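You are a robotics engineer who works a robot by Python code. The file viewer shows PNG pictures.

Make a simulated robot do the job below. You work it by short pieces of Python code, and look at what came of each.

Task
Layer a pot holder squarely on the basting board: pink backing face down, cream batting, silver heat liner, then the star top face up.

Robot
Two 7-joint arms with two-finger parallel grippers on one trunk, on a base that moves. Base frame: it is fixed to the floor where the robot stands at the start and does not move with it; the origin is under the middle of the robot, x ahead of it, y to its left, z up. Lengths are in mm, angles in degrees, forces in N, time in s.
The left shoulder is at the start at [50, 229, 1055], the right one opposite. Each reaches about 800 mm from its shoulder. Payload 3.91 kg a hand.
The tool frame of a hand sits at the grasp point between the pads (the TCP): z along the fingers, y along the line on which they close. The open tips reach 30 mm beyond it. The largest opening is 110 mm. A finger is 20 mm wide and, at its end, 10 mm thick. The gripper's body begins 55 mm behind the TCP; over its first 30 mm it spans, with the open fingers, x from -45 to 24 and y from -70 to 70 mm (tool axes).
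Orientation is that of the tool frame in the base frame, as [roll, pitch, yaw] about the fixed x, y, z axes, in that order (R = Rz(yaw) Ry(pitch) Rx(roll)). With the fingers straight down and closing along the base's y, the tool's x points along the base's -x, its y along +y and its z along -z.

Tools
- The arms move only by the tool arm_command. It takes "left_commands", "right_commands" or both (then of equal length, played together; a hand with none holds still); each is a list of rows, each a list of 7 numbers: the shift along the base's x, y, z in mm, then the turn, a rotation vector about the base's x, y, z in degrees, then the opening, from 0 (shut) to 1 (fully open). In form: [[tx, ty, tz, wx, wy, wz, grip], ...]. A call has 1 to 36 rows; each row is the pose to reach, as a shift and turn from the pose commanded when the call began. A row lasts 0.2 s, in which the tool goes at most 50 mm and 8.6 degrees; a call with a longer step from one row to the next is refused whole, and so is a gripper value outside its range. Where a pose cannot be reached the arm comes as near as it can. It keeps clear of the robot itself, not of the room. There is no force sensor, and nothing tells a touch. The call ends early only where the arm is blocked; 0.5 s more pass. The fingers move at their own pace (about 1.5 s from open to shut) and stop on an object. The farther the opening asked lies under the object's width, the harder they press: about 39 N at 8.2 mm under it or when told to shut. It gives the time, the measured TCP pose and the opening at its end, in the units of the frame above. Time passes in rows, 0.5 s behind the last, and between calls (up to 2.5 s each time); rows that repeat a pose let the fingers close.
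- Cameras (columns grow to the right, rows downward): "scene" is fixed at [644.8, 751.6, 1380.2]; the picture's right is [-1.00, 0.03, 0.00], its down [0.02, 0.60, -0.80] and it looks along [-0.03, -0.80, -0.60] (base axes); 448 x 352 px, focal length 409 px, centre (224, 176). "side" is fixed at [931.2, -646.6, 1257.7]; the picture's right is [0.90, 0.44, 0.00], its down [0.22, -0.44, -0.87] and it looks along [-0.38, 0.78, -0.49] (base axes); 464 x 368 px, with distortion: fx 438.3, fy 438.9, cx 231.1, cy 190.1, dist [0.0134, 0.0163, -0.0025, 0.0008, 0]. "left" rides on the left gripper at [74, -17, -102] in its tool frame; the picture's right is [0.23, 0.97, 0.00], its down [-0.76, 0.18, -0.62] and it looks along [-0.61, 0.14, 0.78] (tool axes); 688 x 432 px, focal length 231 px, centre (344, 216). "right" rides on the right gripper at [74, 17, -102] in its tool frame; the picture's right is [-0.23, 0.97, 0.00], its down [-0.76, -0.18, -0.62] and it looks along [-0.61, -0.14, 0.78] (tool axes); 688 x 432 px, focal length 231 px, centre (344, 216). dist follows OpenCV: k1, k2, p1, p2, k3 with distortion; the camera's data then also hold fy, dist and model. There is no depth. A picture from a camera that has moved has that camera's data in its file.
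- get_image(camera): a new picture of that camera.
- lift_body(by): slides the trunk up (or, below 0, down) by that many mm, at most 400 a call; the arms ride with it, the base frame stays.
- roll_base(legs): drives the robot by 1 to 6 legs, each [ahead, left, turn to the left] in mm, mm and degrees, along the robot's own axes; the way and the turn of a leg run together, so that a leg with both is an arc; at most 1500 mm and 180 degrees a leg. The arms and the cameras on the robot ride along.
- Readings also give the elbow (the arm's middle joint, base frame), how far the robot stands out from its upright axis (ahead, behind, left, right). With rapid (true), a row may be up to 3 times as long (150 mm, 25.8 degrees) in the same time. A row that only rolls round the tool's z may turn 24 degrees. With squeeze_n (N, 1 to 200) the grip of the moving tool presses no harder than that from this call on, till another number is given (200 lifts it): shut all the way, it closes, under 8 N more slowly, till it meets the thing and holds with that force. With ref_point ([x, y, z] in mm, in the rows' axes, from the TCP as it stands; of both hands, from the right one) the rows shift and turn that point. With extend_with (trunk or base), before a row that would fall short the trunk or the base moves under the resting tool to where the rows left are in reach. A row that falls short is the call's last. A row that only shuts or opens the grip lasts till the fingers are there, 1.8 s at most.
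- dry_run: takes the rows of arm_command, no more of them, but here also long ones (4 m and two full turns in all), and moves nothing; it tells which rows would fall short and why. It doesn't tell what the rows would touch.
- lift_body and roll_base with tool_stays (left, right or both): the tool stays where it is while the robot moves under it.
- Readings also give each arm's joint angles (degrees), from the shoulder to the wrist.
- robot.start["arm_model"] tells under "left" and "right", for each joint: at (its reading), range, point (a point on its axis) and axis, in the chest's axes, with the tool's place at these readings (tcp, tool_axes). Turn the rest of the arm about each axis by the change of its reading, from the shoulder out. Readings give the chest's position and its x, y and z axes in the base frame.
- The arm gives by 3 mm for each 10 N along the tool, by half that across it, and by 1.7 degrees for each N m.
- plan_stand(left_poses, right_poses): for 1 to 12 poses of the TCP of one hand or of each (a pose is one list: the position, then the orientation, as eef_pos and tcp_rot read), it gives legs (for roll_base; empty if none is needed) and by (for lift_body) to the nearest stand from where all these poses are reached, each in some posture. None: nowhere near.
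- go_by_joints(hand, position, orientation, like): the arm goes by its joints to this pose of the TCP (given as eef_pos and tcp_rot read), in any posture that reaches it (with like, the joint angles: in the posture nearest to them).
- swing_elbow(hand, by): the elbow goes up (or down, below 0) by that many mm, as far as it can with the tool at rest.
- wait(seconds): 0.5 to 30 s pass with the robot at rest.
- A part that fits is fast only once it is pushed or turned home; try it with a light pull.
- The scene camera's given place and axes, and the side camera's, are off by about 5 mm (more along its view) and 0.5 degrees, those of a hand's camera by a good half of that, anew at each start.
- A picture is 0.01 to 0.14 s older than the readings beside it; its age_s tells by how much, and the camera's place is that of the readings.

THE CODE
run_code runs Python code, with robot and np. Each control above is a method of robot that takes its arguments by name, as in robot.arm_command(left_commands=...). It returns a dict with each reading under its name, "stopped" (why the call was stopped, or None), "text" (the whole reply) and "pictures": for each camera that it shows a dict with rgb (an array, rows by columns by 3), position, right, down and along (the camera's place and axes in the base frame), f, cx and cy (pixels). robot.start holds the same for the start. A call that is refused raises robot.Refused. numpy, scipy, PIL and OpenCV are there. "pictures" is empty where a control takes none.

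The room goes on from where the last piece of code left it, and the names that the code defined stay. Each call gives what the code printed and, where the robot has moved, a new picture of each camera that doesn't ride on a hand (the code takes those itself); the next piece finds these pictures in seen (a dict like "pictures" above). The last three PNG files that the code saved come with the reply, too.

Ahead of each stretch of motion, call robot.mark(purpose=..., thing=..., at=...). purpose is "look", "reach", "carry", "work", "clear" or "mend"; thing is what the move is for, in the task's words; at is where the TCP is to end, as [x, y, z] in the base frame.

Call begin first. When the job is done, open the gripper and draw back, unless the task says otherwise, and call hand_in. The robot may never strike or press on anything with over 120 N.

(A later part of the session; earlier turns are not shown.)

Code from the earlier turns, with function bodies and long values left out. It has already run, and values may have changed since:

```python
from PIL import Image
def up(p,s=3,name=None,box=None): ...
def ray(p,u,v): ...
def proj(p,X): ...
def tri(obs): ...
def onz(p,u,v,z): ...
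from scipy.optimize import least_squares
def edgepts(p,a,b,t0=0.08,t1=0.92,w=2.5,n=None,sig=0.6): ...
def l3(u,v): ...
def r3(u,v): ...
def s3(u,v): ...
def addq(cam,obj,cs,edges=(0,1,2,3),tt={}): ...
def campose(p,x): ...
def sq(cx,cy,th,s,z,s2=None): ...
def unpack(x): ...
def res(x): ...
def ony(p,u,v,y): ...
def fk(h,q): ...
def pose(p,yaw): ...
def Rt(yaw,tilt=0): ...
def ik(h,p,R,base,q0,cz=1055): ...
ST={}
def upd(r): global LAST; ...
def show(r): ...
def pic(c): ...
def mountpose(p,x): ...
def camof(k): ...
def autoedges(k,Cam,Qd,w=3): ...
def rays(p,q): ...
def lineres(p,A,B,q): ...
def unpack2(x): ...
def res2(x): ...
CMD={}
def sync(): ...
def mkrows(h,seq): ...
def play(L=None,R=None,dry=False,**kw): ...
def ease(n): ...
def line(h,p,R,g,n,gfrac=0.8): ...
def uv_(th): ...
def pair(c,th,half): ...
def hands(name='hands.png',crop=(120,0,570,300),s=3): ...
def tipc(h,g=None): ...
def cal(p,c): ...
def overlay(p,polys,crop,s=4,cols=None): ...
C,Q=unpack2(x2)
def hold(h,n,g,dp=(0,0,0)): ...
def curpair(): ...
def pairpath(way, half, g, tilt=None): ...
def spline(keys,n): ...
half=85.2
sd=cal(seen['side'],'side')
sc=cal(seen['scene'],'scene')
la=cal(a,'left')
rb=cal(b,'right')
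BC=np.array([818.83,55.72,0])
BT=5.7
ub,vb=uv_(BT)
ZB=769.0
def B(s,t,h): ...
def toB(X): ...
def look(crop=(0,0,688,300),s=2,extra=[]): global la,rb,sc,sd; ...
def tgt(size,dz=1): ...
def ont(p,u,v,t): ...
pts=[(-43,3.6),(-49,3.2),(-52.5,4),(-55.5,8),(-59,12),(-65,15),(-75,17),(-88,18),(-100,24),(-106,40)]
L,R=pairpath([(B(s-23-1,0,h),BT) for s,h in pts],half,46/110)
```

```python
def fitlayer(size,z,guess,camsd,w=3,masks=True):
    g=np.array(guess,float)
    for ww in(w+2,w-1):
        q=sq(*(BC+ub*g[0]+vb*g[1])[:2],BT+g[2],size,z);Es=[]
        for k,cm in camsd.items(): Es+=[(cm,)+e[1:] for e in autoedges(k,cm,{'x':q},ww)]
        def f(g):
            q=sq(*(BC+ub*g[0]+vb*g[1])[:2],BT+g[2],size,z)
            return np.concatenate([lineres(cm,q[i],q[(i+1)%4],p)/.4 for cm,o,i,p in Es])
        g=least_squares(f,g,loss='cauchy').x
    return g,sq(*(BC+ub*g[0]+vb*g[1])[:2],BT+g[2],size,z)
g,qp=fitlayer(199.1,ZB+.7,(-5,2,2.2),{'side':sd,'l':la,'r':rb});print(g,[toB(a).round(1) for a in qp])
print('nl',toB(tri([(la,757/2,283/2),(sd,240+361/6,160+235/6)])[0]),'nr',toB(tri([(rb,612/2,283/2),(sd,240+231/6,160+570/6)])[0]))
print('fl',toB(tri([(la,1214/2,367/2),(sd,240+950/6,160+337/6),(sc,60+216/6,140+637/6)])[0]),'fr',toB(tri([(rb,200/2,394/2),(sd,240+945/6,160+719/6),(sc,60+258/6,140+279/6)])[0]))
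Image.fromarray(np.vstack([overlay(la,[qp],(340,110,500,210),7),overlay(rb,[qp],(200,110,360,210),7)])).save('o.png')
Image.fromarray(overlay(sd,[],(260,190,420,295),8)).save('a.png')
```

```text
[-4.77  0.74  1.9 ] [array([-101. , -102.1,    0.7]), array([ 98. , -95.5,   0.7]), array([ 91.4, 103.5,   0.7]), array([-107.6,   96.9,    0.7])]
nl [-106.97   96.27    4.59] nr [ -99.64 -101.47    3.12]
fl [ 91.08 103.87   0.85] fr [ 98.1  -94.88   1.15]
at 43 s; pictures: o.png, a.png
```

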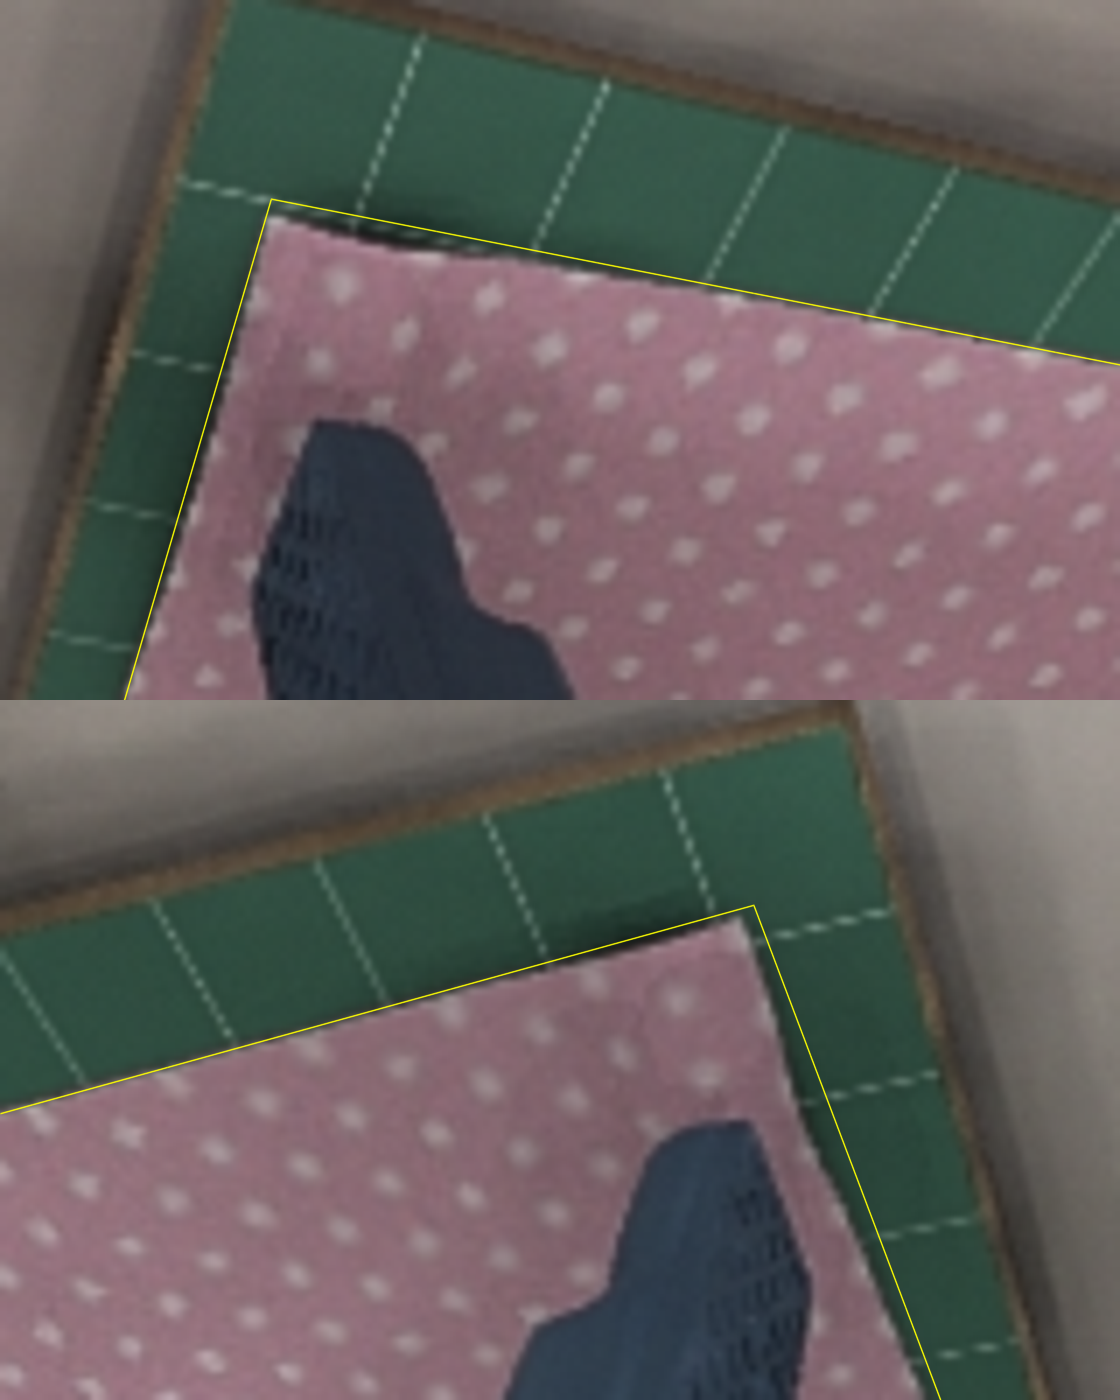

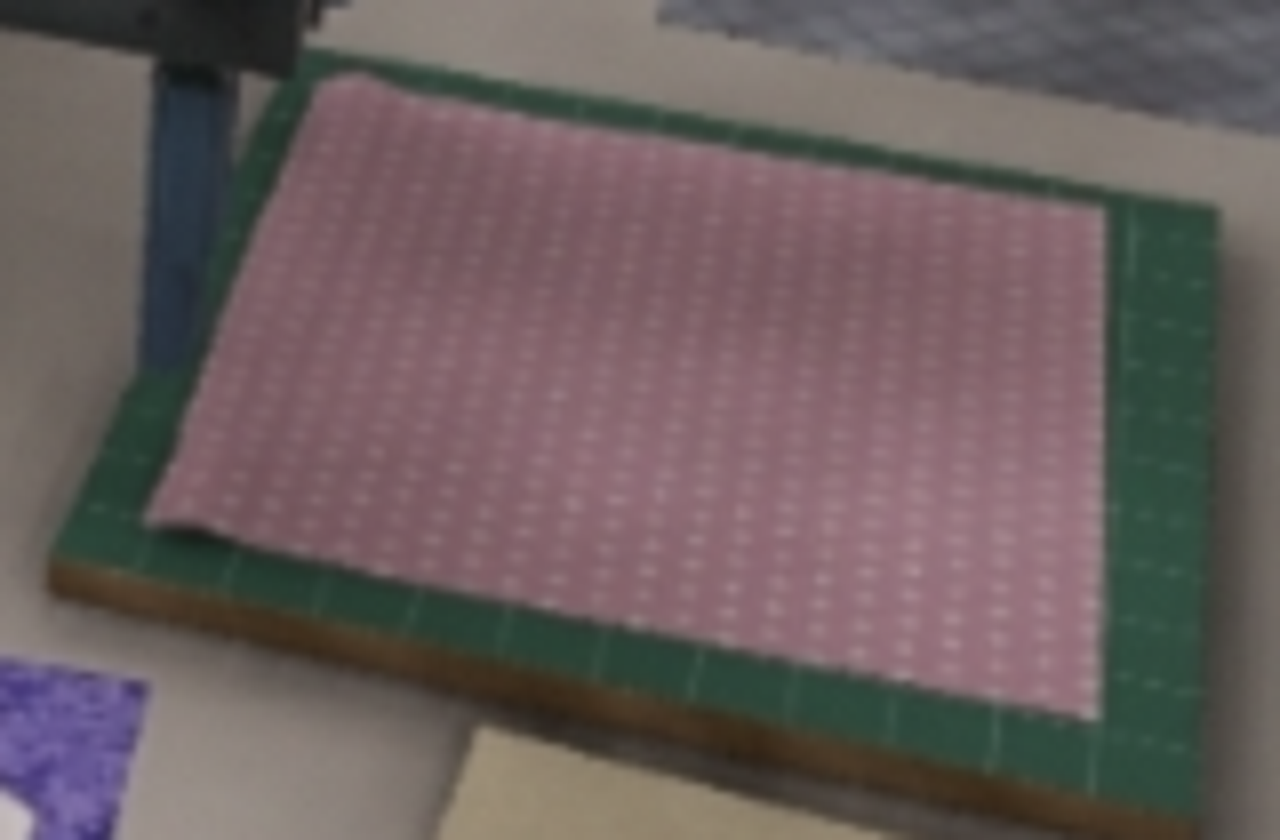

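```python
uc,vc=uv_(BT+g[2]);cc=B(g[0],g[1],0)+uc*(-27)
c0,t0,hf=curpair()
W=spline([[*c0,t0],[*(cc-uc*35+[0,0,36]),BT+1.5],[*(cc-uc*2+[0,0,18]),BT+g[2]],[*(cc+[0,0,2.2]),BT+g[2]]],9)
L,R=pairpath([(w[:3],w[3]) for w in W],86,np.minimum(1,46/110+np.arange(1,10)*0.14))
robot.mark(purpose='work',thing='pink backing',at=[float(a) for a in B(-27,0,3)])
r=play(L,R)
look(crop=(150,60,550,280),s=3,extra=[tgt(199.1)])
```

```text
left err [-0.1 -2.8  2. ] [-0.1 -0.   0.2] gap 109.8 at [775.8 134.9 803.2]
right err [-0.5  0.9  1.4] [-0.   0.1  0. ] gap 110.0 at [798.1 -31.9 802.6]
at 45 s; pictures: scene, side, hands.png, side.png, scene.png
```

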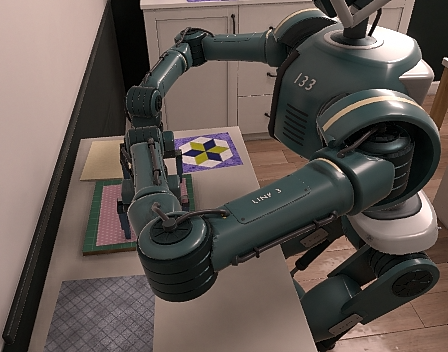

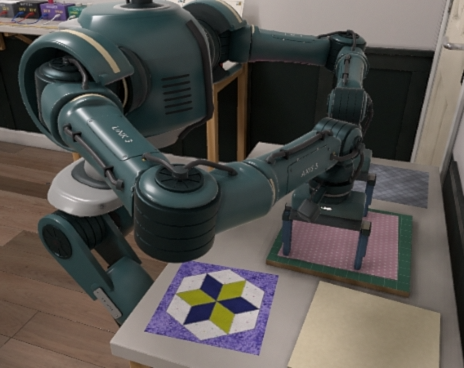

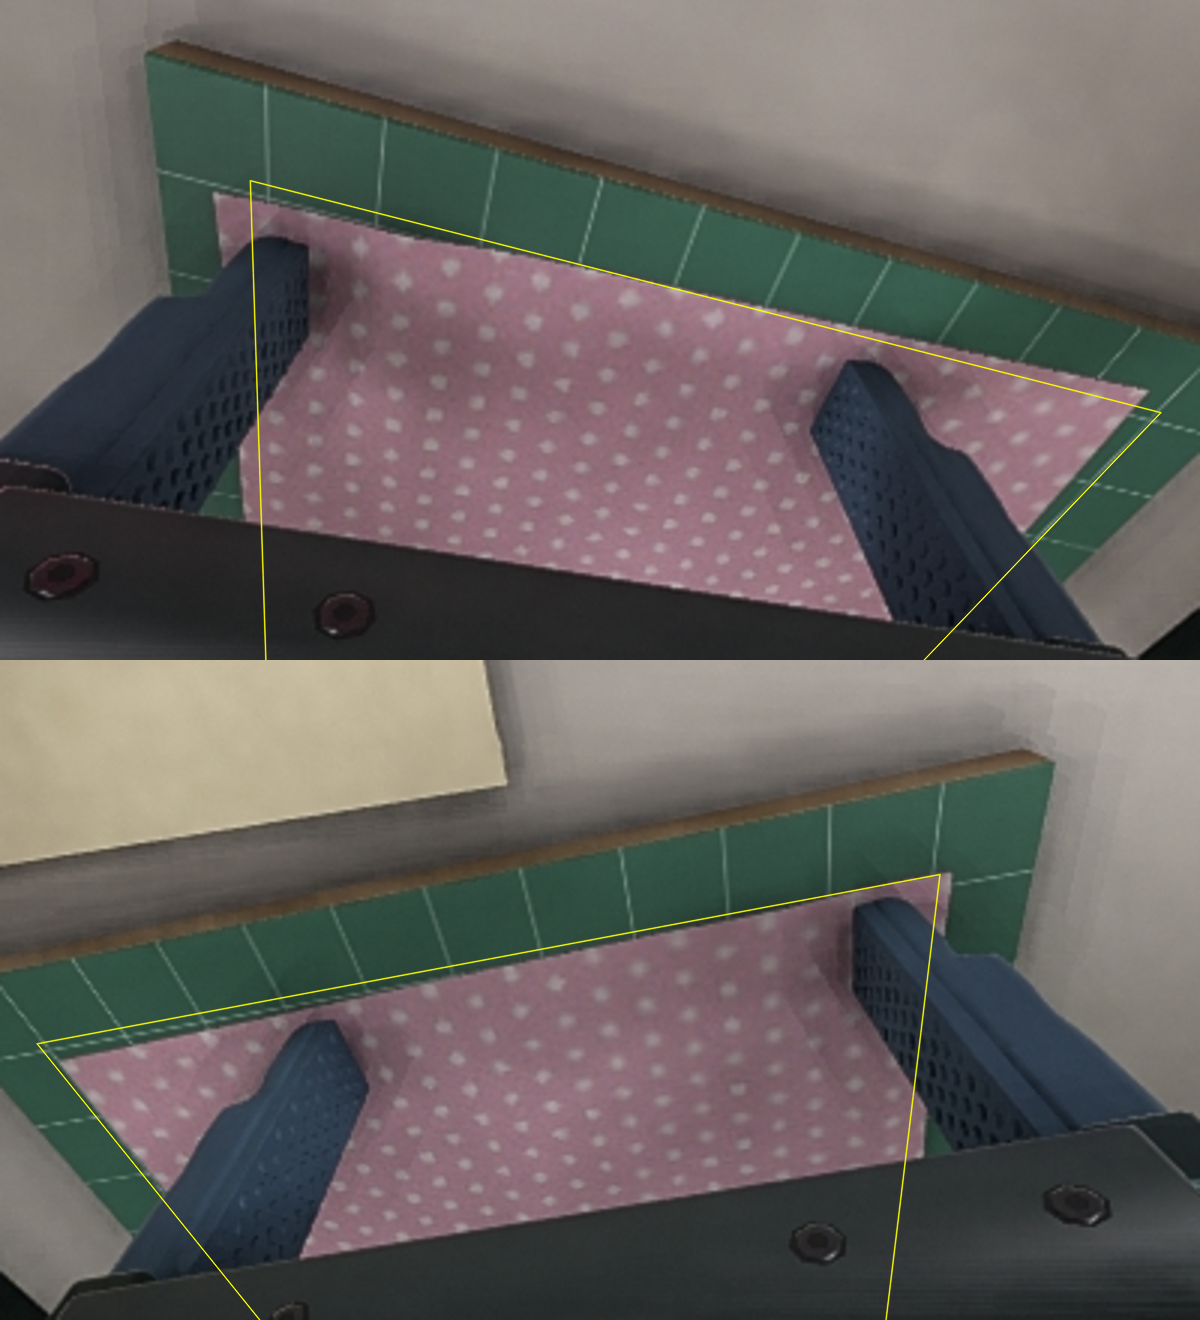

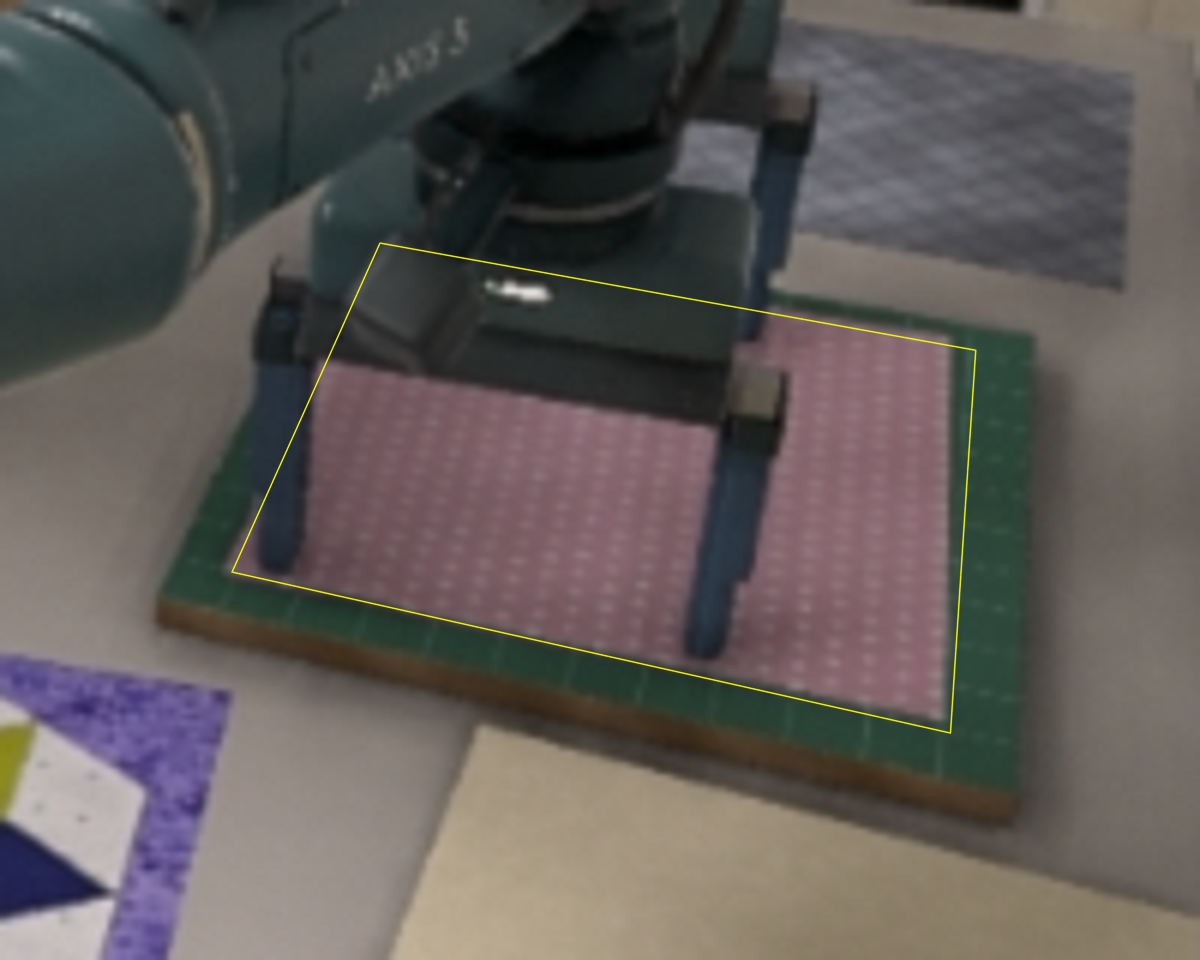

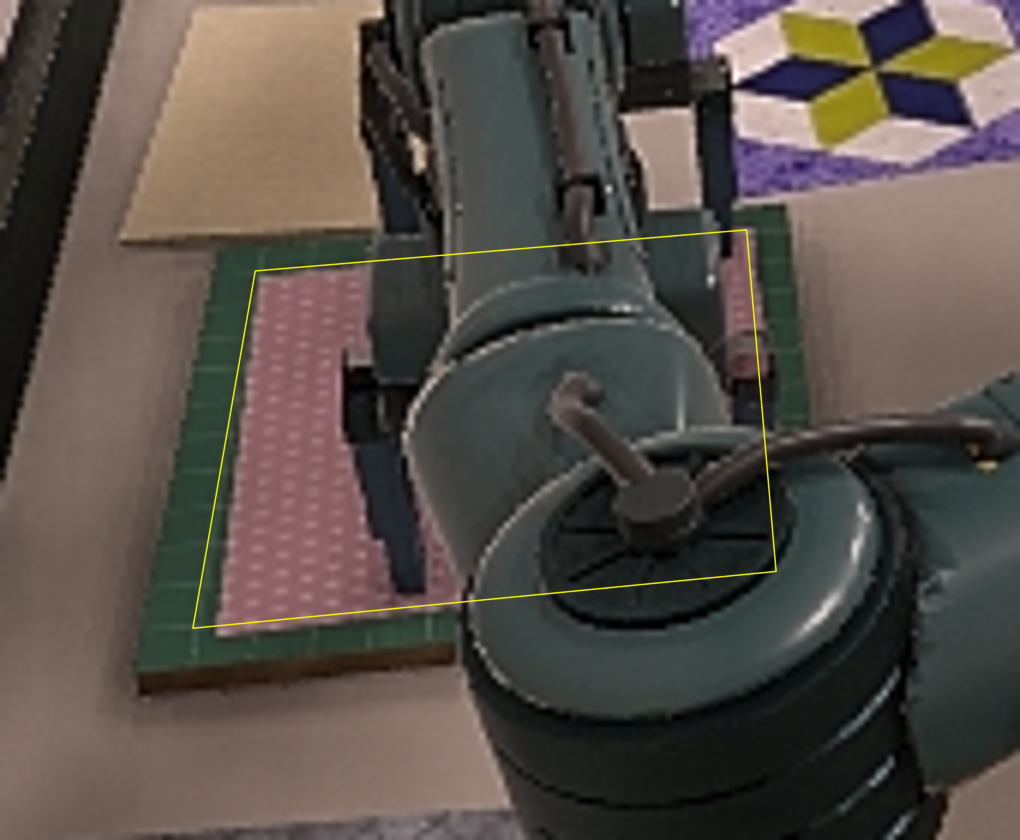

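```python
c0,t0,hf=curpair()
W=spline([[*(c0+[0,0,-.5]),t0],[*B(-26.3,0,1.6),BT-0.15]],4)
L,R=pairpath([(w[:3],w[3]) for w in W],86,1)
r=play(L,R)
look(crop=(150,60,550,280),s=3,extra=[tgt(199.1)])
```

```text
left err [ 1.3 -1.7  2.1] [-0.2 -0.   0.2] gap 109.8 at [785.6 137.  802.7]
right err [0.4 1.  2.1] [ 0.  -0.   0.4] gap 110.0 at [801.4 -31.5 802.7]
at 46 s; pictures: scene, side, hands.png, side.png, scene.png
```

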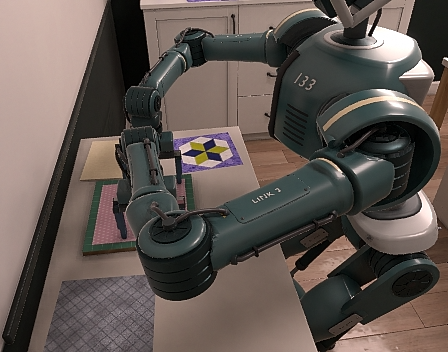

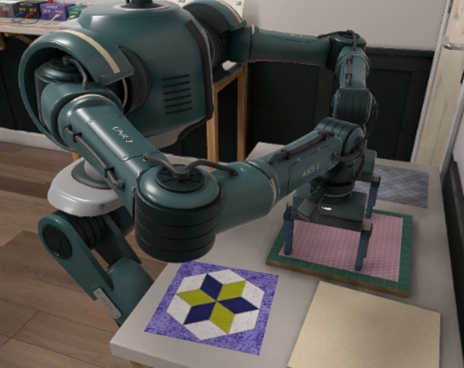

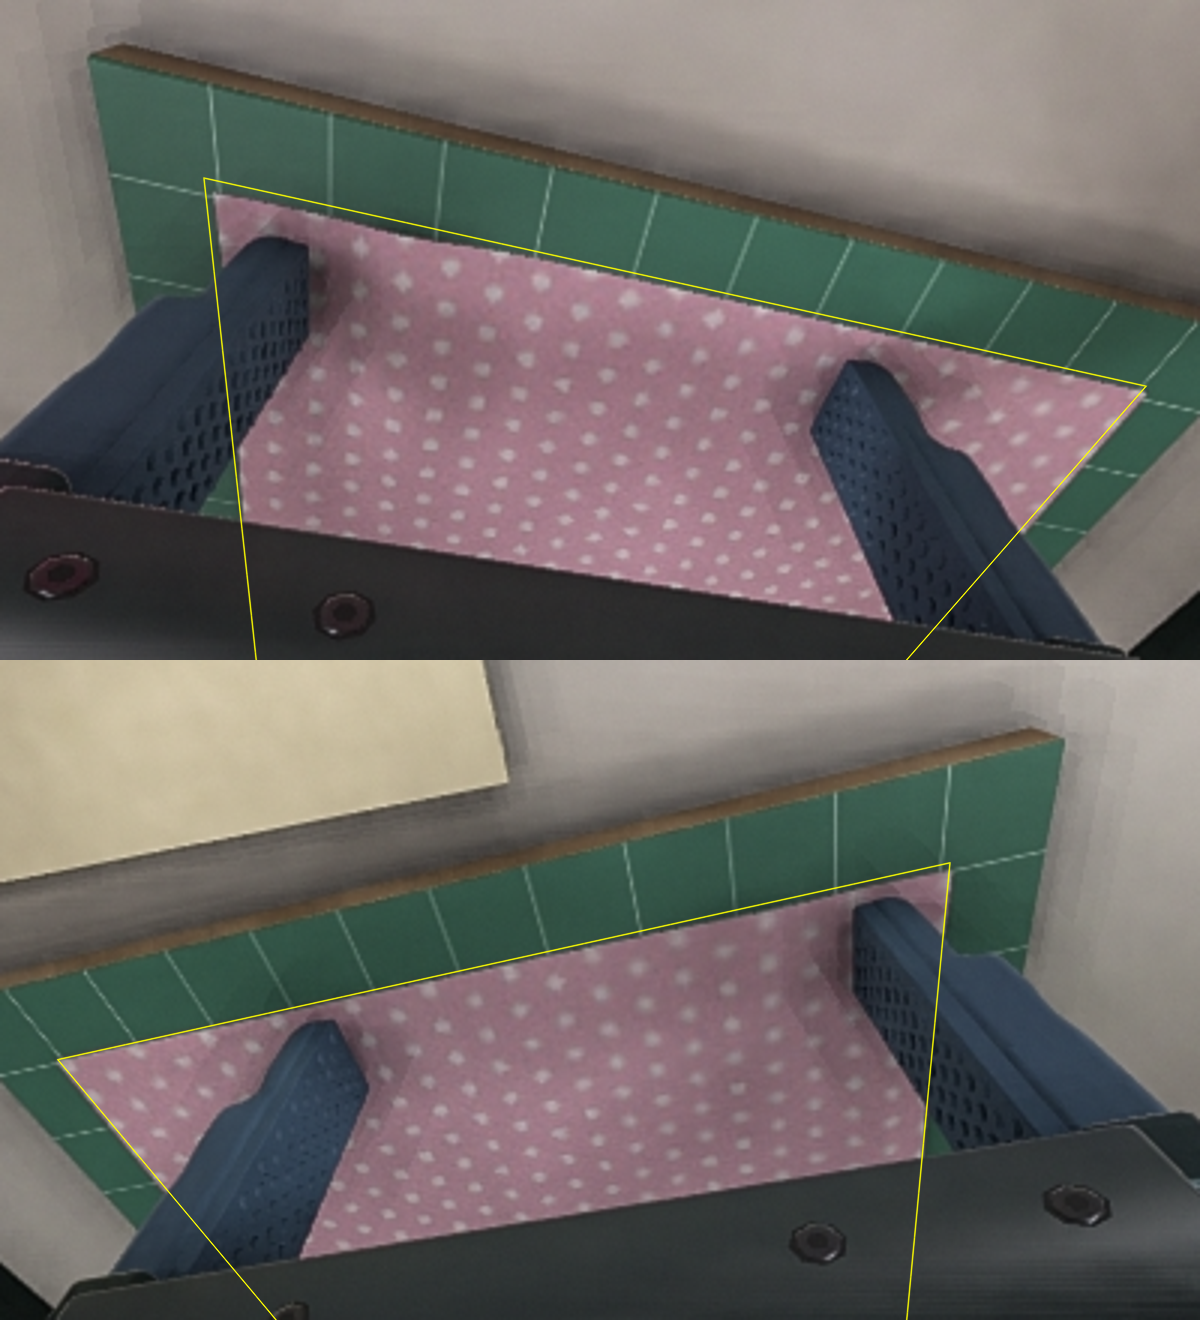

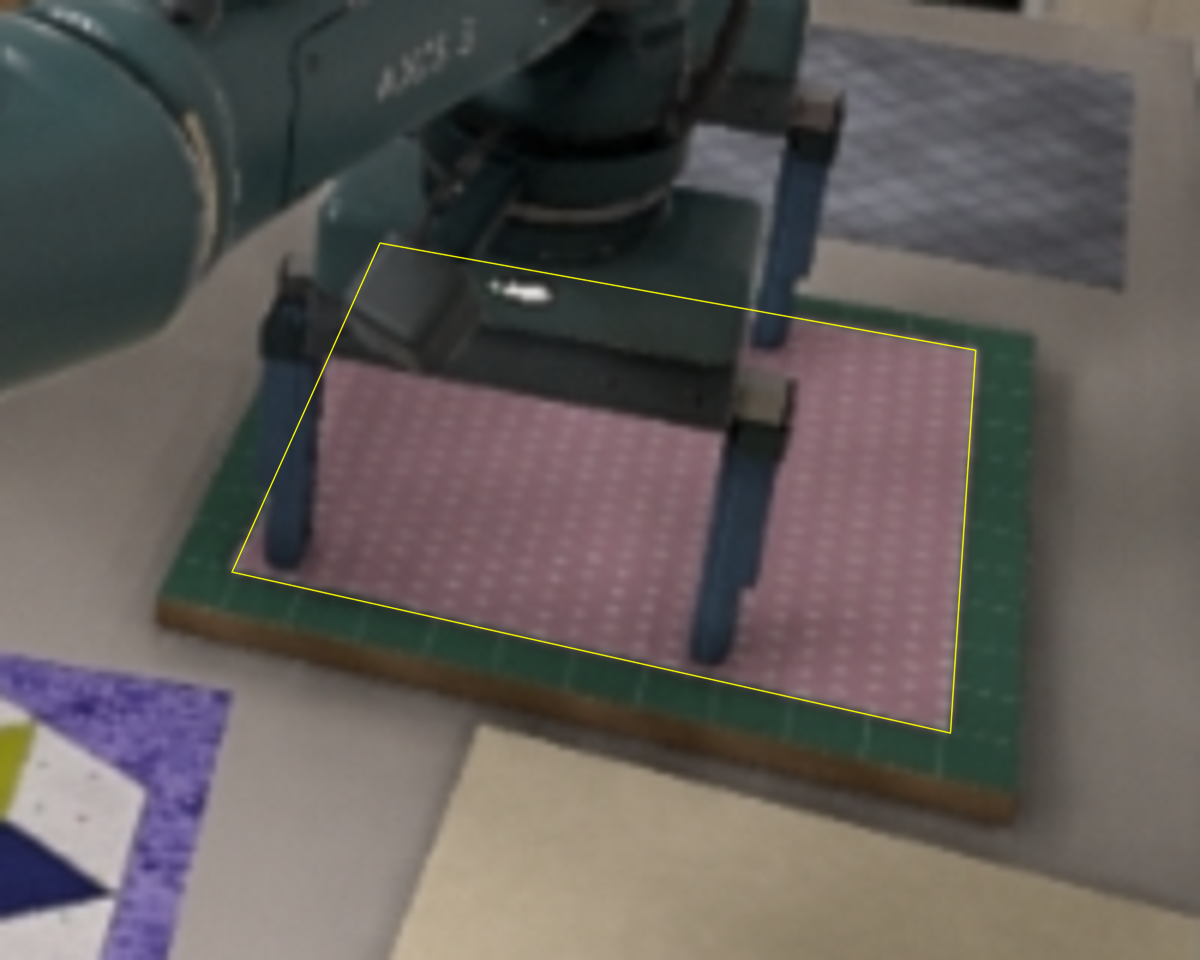

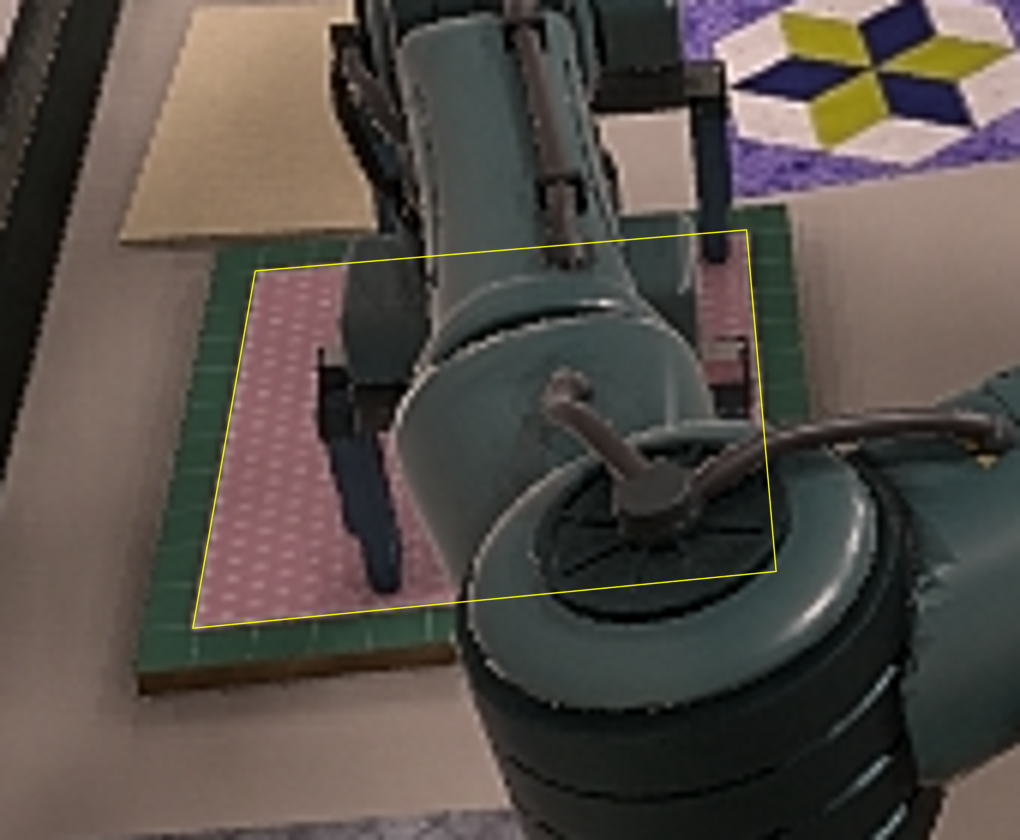

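```python
def approach(cen,th,half,gap,n,hup=45,stop=5):
    # from the present pair pose up, over and down to cen (TCP at touch) + stop
    c0,t0,h0=curpair();g0=CMD['left']['g'];top=max(c0[2],cen[2])+hup
    d=cen-c0;d[2]=0
    K=[[*c0,t0,h0],[*(c0+[0,0,14]),t0,h0],[*(c0+d*.15)[:2],top-6,t0+(th-t0)*.15,h0],[*(c0+d*.5)[:2],top,t0+(th-t0)*.5,(h0+half)/2],[*(c0+d*.9)[:2],top-14,th,half],[*(cen+[0,0,stop]),th,half]]
    W=spline(K,n);L=[];R=[]
    for i,w in enumerate(W):
        gg=g0+(gap/110-g0)*np.clip((i-1)/(n*.6),0,1)
        (a,Ra),(b,Rb)=pair(w[:3],w[3],w[4]);L.append((a,Ra,gg));R.append((b,Rb,gg))
    return L,R
thc=2.72;u,v=uv_(thc);cp=np.array([907.02,-162.55,794.3])-u*(91.15-30.5)
L,R=approach(cp,thc,77.5,44,11,stop=6)
t=play(L,R,dry=True);print(t)
if t.startswith('every'):
    robot.mark(purpose='reach',thing='cream batting',at=[float(a) for a in cp])
    r=play(L,R);show(r)
    look(crop=(150,60,550,280),s=3,extra=[Q['cream'],tgt(199.1)]+tipc('left')+tipc('right'))
```

```text
every row is in reach
left err [-0.6 -0.7  0.6] [ 0.1  0.  -0. ] gap 44.5 at [842.2 -88.7 800.9]
right err [ 3.2 -0.8  0.5] [-0.   0.1 -0. ] gap 44.5 at [ 853.3 -243.6  800.8]
stopped None t 48.8 base [377.5, 51.0, 1.2] chest [377.0, 53.5, 1053.7]
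left [842.2, -88.7, 800.9] [-180.0, -0.1, 92.7] 44.5 [83.4, -17.0, -93.6, 52.1, 86.0, -85.0, -19.2] [714.4, 182.1, 1021.1]
right [853.3, -243.6, 800.8] [179.9, 0.0, -87.3] 44.5 [79.3, 58.6, -87.1, 98.3, 83.6, -84.7, -51.5] [614.7, -422.8, 1021.4]
at 49 s; pictures: scene, side, hands.png, side.png, scene.png
```

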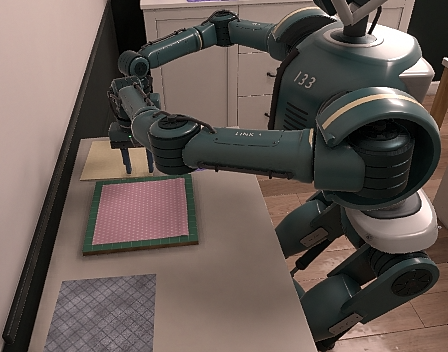

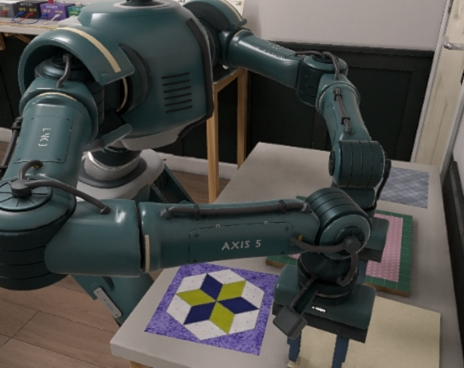

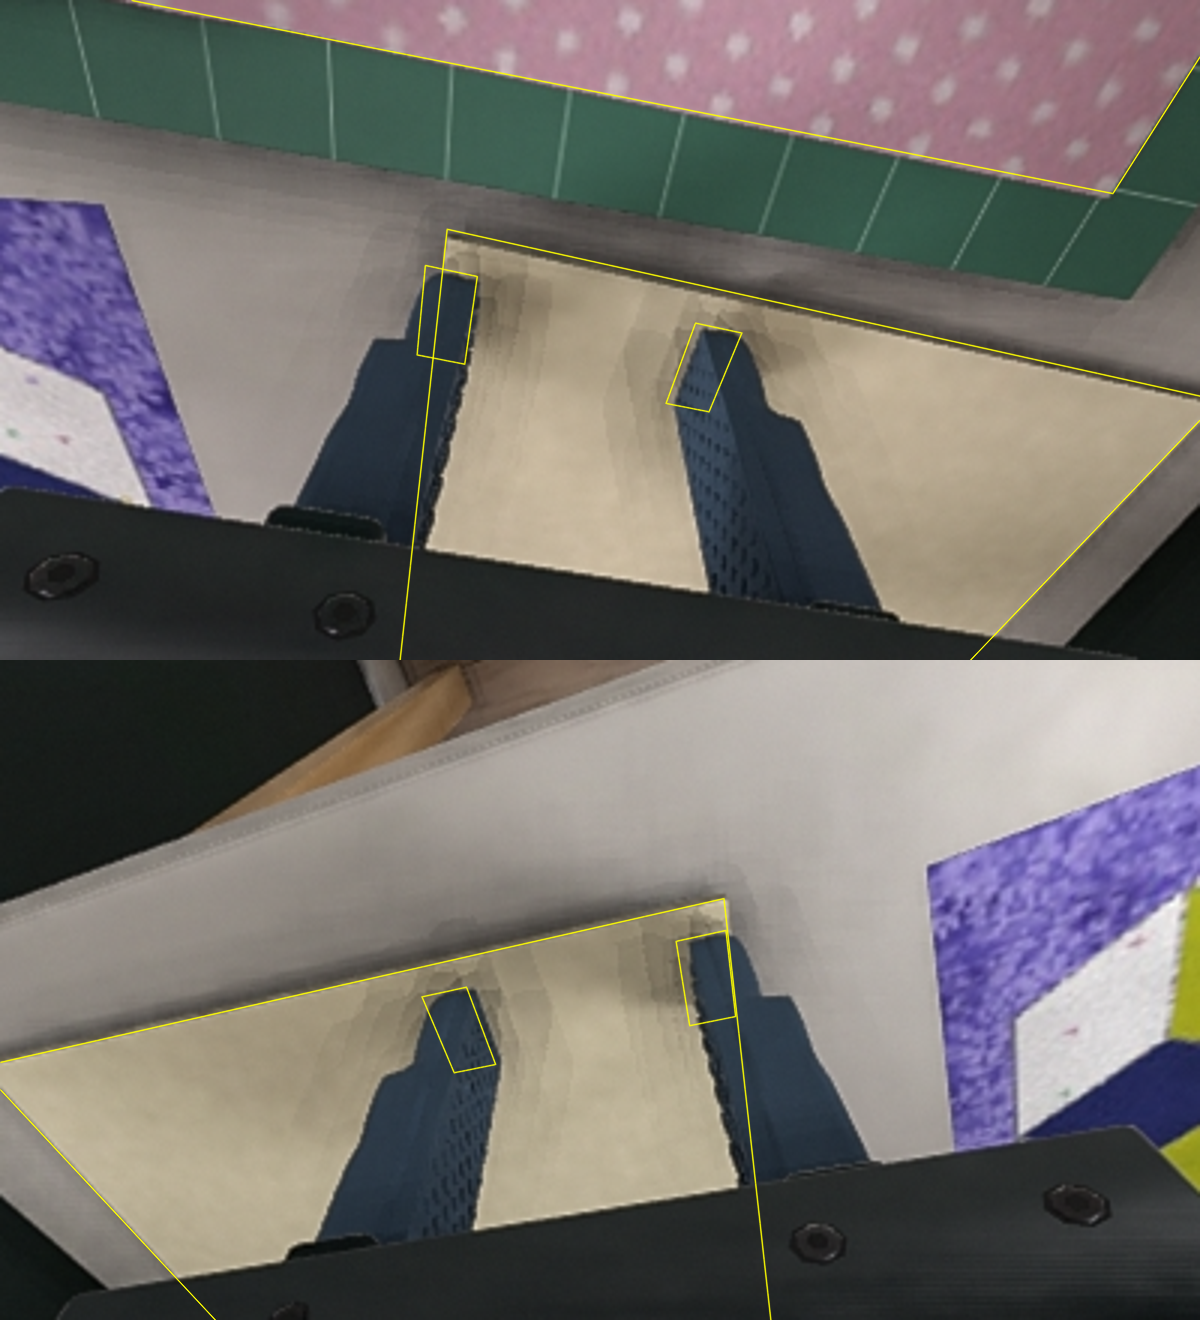

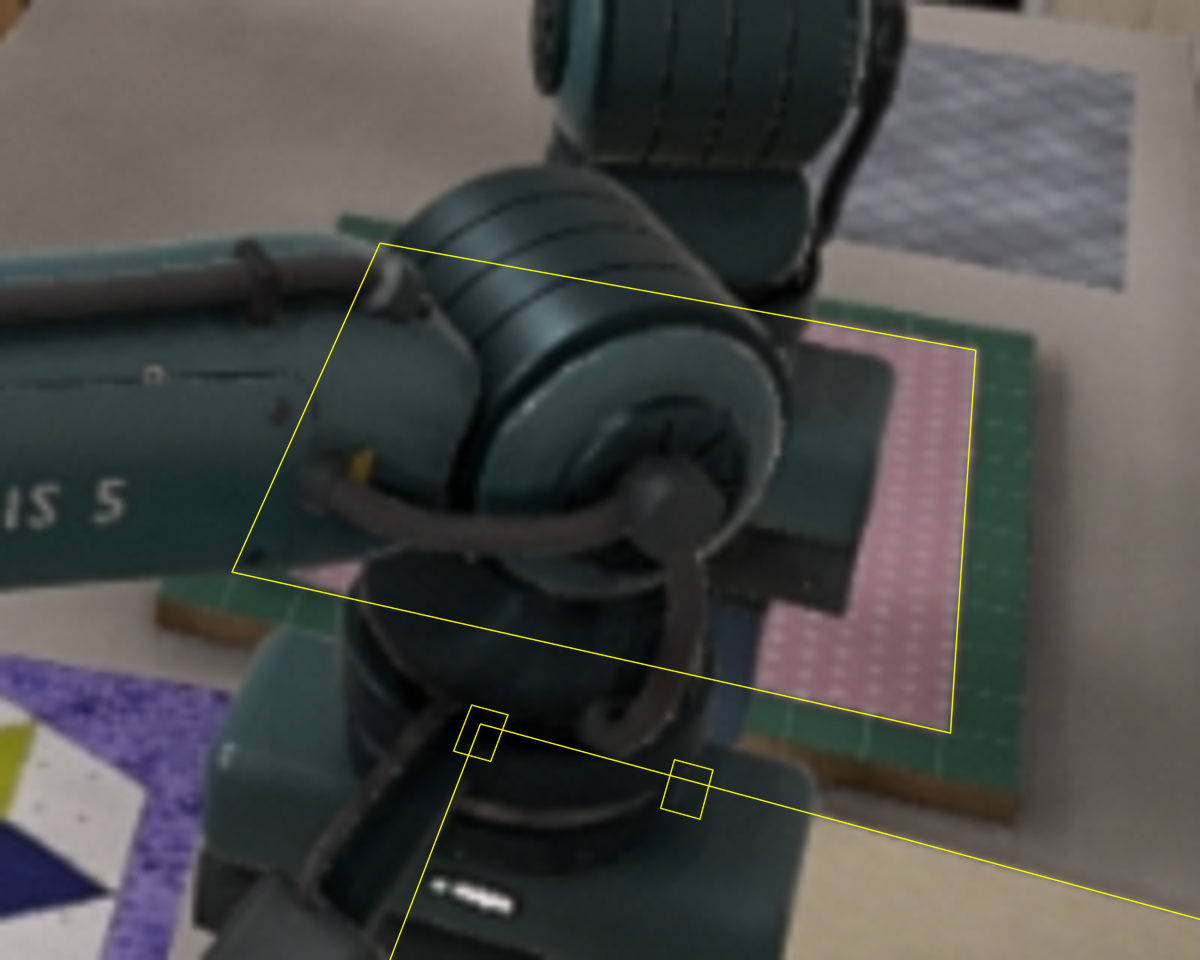

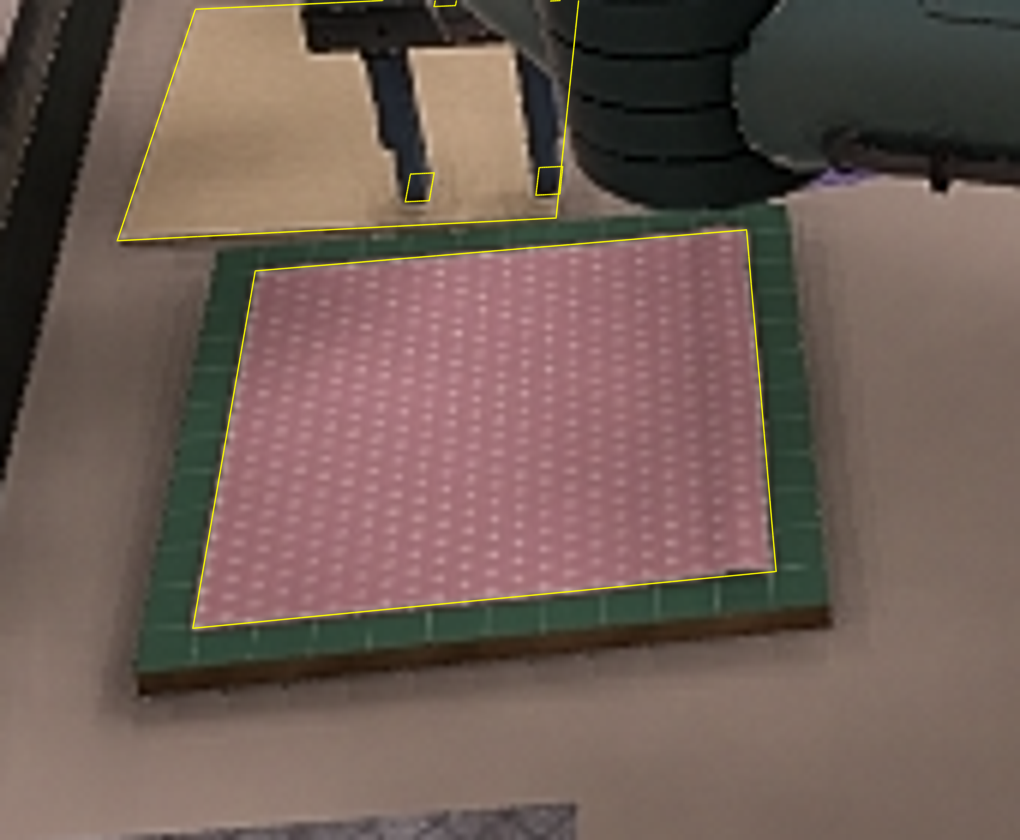

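```python
def touchpinch(zc,dL=(0,0,0),dR=(0,0,0),press=2.8):
    out=[]
    for h,d in(('left',dL),('right',dR)):
        c=CMD[h];p=c['p']+np.array(d);p[2]=zc-press
        s=[(c['p']+(p-c['p'])*k,c['R'],c['g']) for k in(.65,1,1)]
        s+=[(p,c['R'],c['g']*(1-k/5)) for k in range(1,6)]
        out.append(s)
    return play(*out)
r=touchpinch(794.3,dR=(-1,0,0))
look(crop=(200,80,500,240),s=4)
```

```text
left err [-0.5 -1.7  3. ] [-0.   0.2 -0. ] gap 5.3 at [842.3 -89.7 794.5]
right err [0.8 1.  3. ] [ 0.1  0.  -0. ] gap 7.4 at [ 849.9 -241.8  794.5]
at 56 s; pictures: scene, side, hands.png, side.png, scene.png
```

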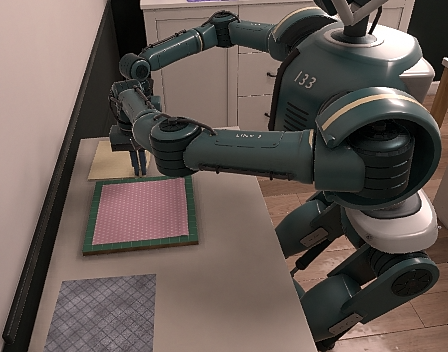

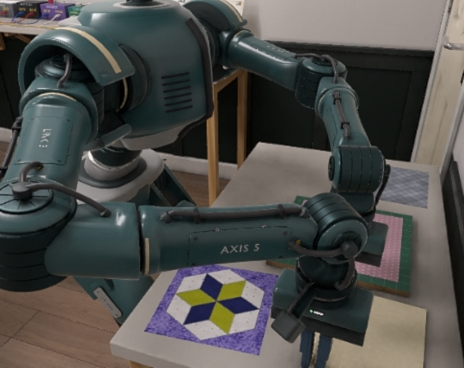

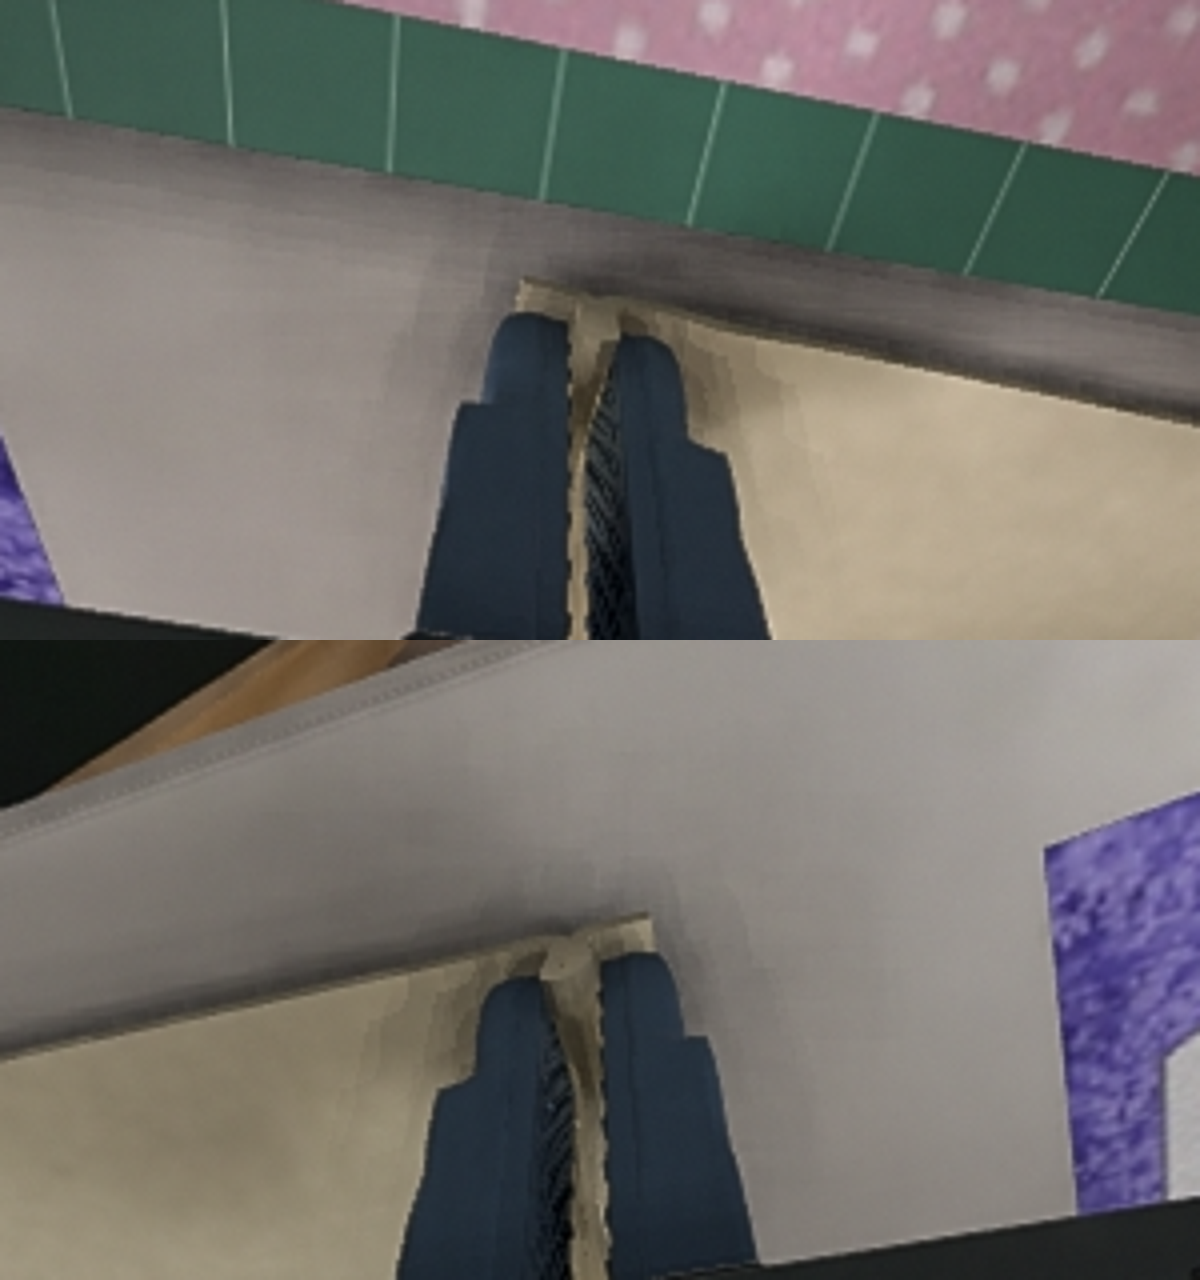

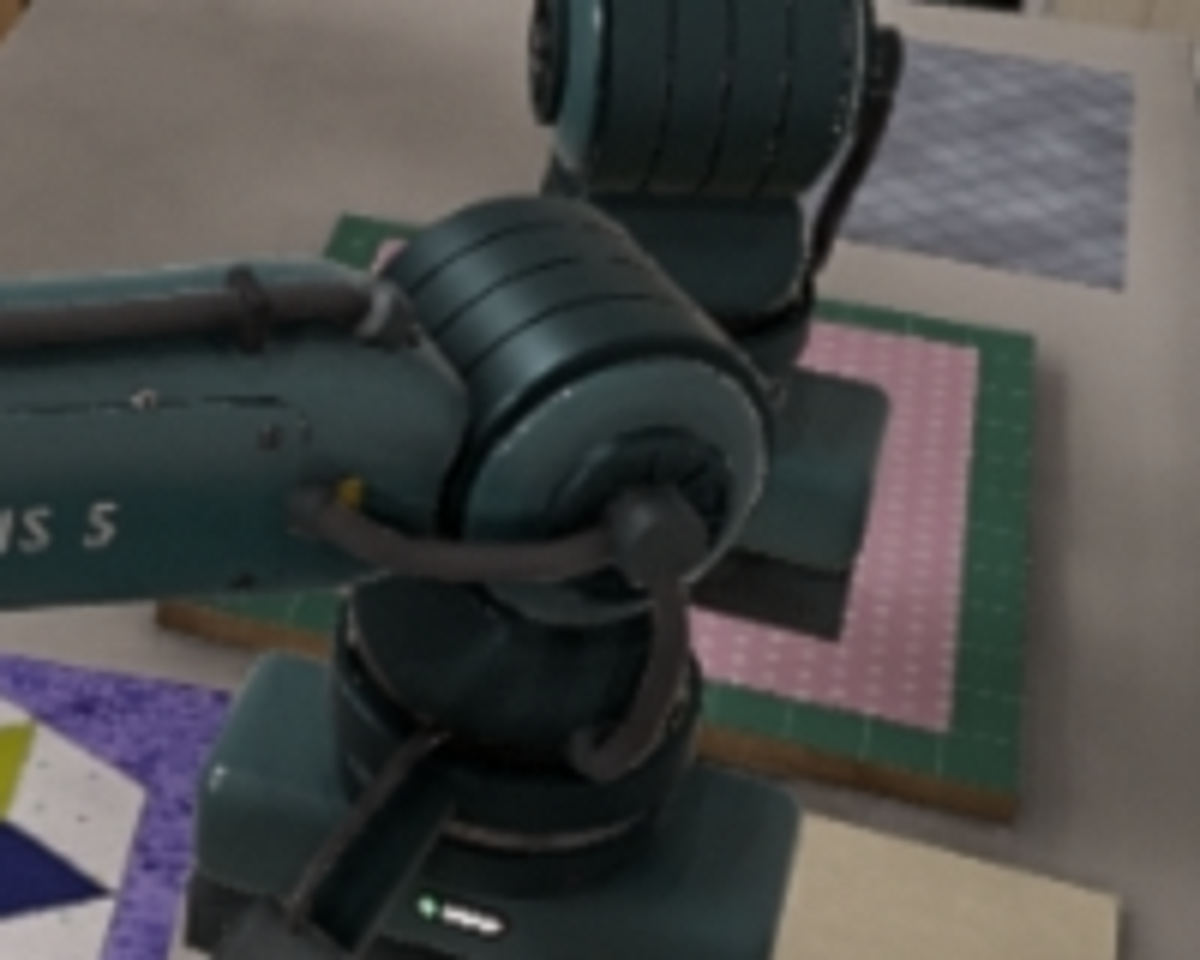

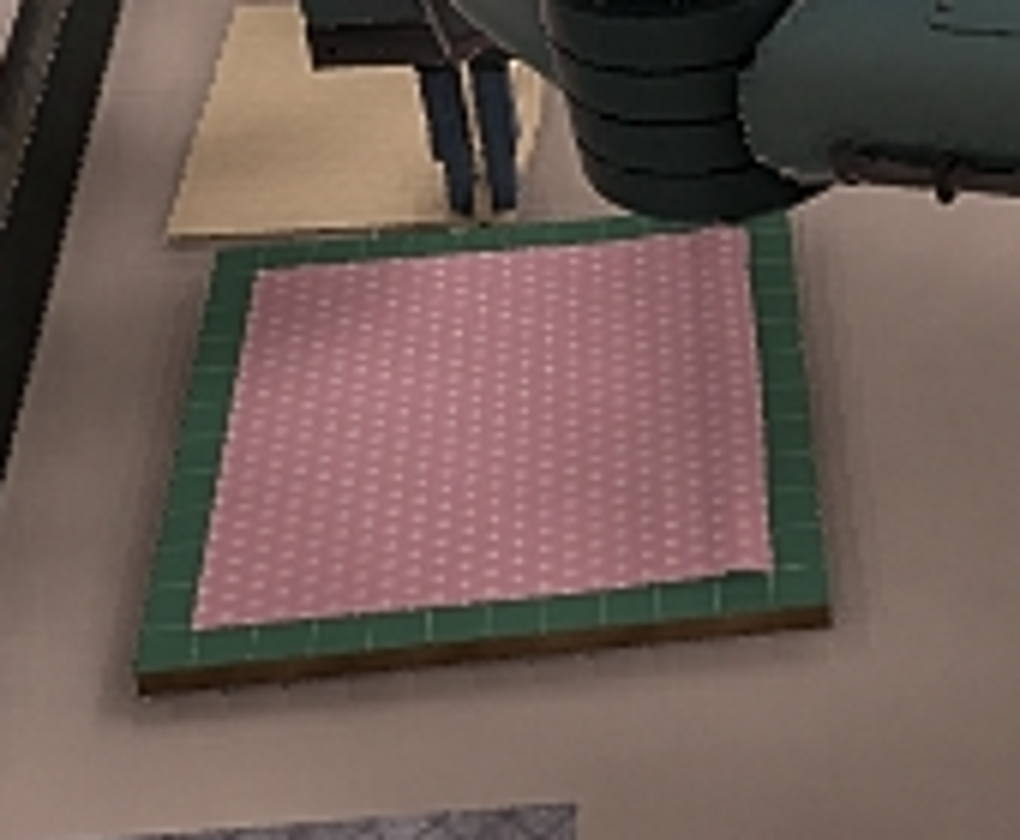

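```python
def fitfar(size,z,guess,camsd,edges=(0,1,2),w=3):
    g=np.array(guess,float)
    for ww in(w+3,w-1):
        q=sq(*g,size,z);Es=[]
        for k,cm in camsd.items(): Es+=[(cm,)+e[1:] for e in autoedges(k,cm,{'x':q},ww) if e[2] in edges]
        def f(g):
            q=sq(*g,size,z)
            return np.concatenate([lineres(cm,q[i],q[(i+1)%4],p)/.4 for cm,o,i,p in Es])
        g=least_squares(f,g,loss='cauchy').x
    return g
gc=fitfar(182.3,761.6,(888,-163.5,2.7),{'l':la,'r':rb,'side':sd,'scene':sc});print(gc)
print(onz(sc,60+168/6,140+238/6,761.6),onz(sd,240+1118/6,160+897/6,761.6),sq(*gc,182.3,761.6))
c0,t0,hf=curpair();cm_=(ST['left']['p']+ST['right']['p'])/2;u,v=uv_(gc[2])
print('cmd',c0,t0,hf,'meas',cm_,'far edge from grip',(np.r_[gc[:2],0]-cm_)@u+91.15,'lateral',(np.r_[gc[:2],0]-cm_)@v)
half=hf-0.7
W=spline([[*c0,t0],[*(c0+u*8+[0,0,60]),t0],[*(c0+u*22+[0,6,135]),t0],[870,-110,972,3.5],[*B(70,-40,172),5],[*B(80,0,165),BT]],15)
L,R=pairpath([(w[:3],w[3]) for w in W],half,0)
t=play(L,R,dry=True);print(t)
```

```text
[ 888.09 -164.23    2.76]
[972.92 -68.27 761.6 ] [974.34 -68.07 761.6 ] [[ 801.43 -259.66  761.6 ]
 [ 983.52 -250.89  761.6 ]
 [ 974.75  -68.8   761.6 ]
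 [ 792.66  -77.57  761.6 ]]
cmd [ 845.94 -165.43  791.5 ] 2.350658304217758 77.4778821840229 meas [ 846.1  -165.75  794.5 ] far edge from grip 133.16163186668354 lateral -0.503620373026027
every row is in reach
at 56 s; pictures: scene, side
```

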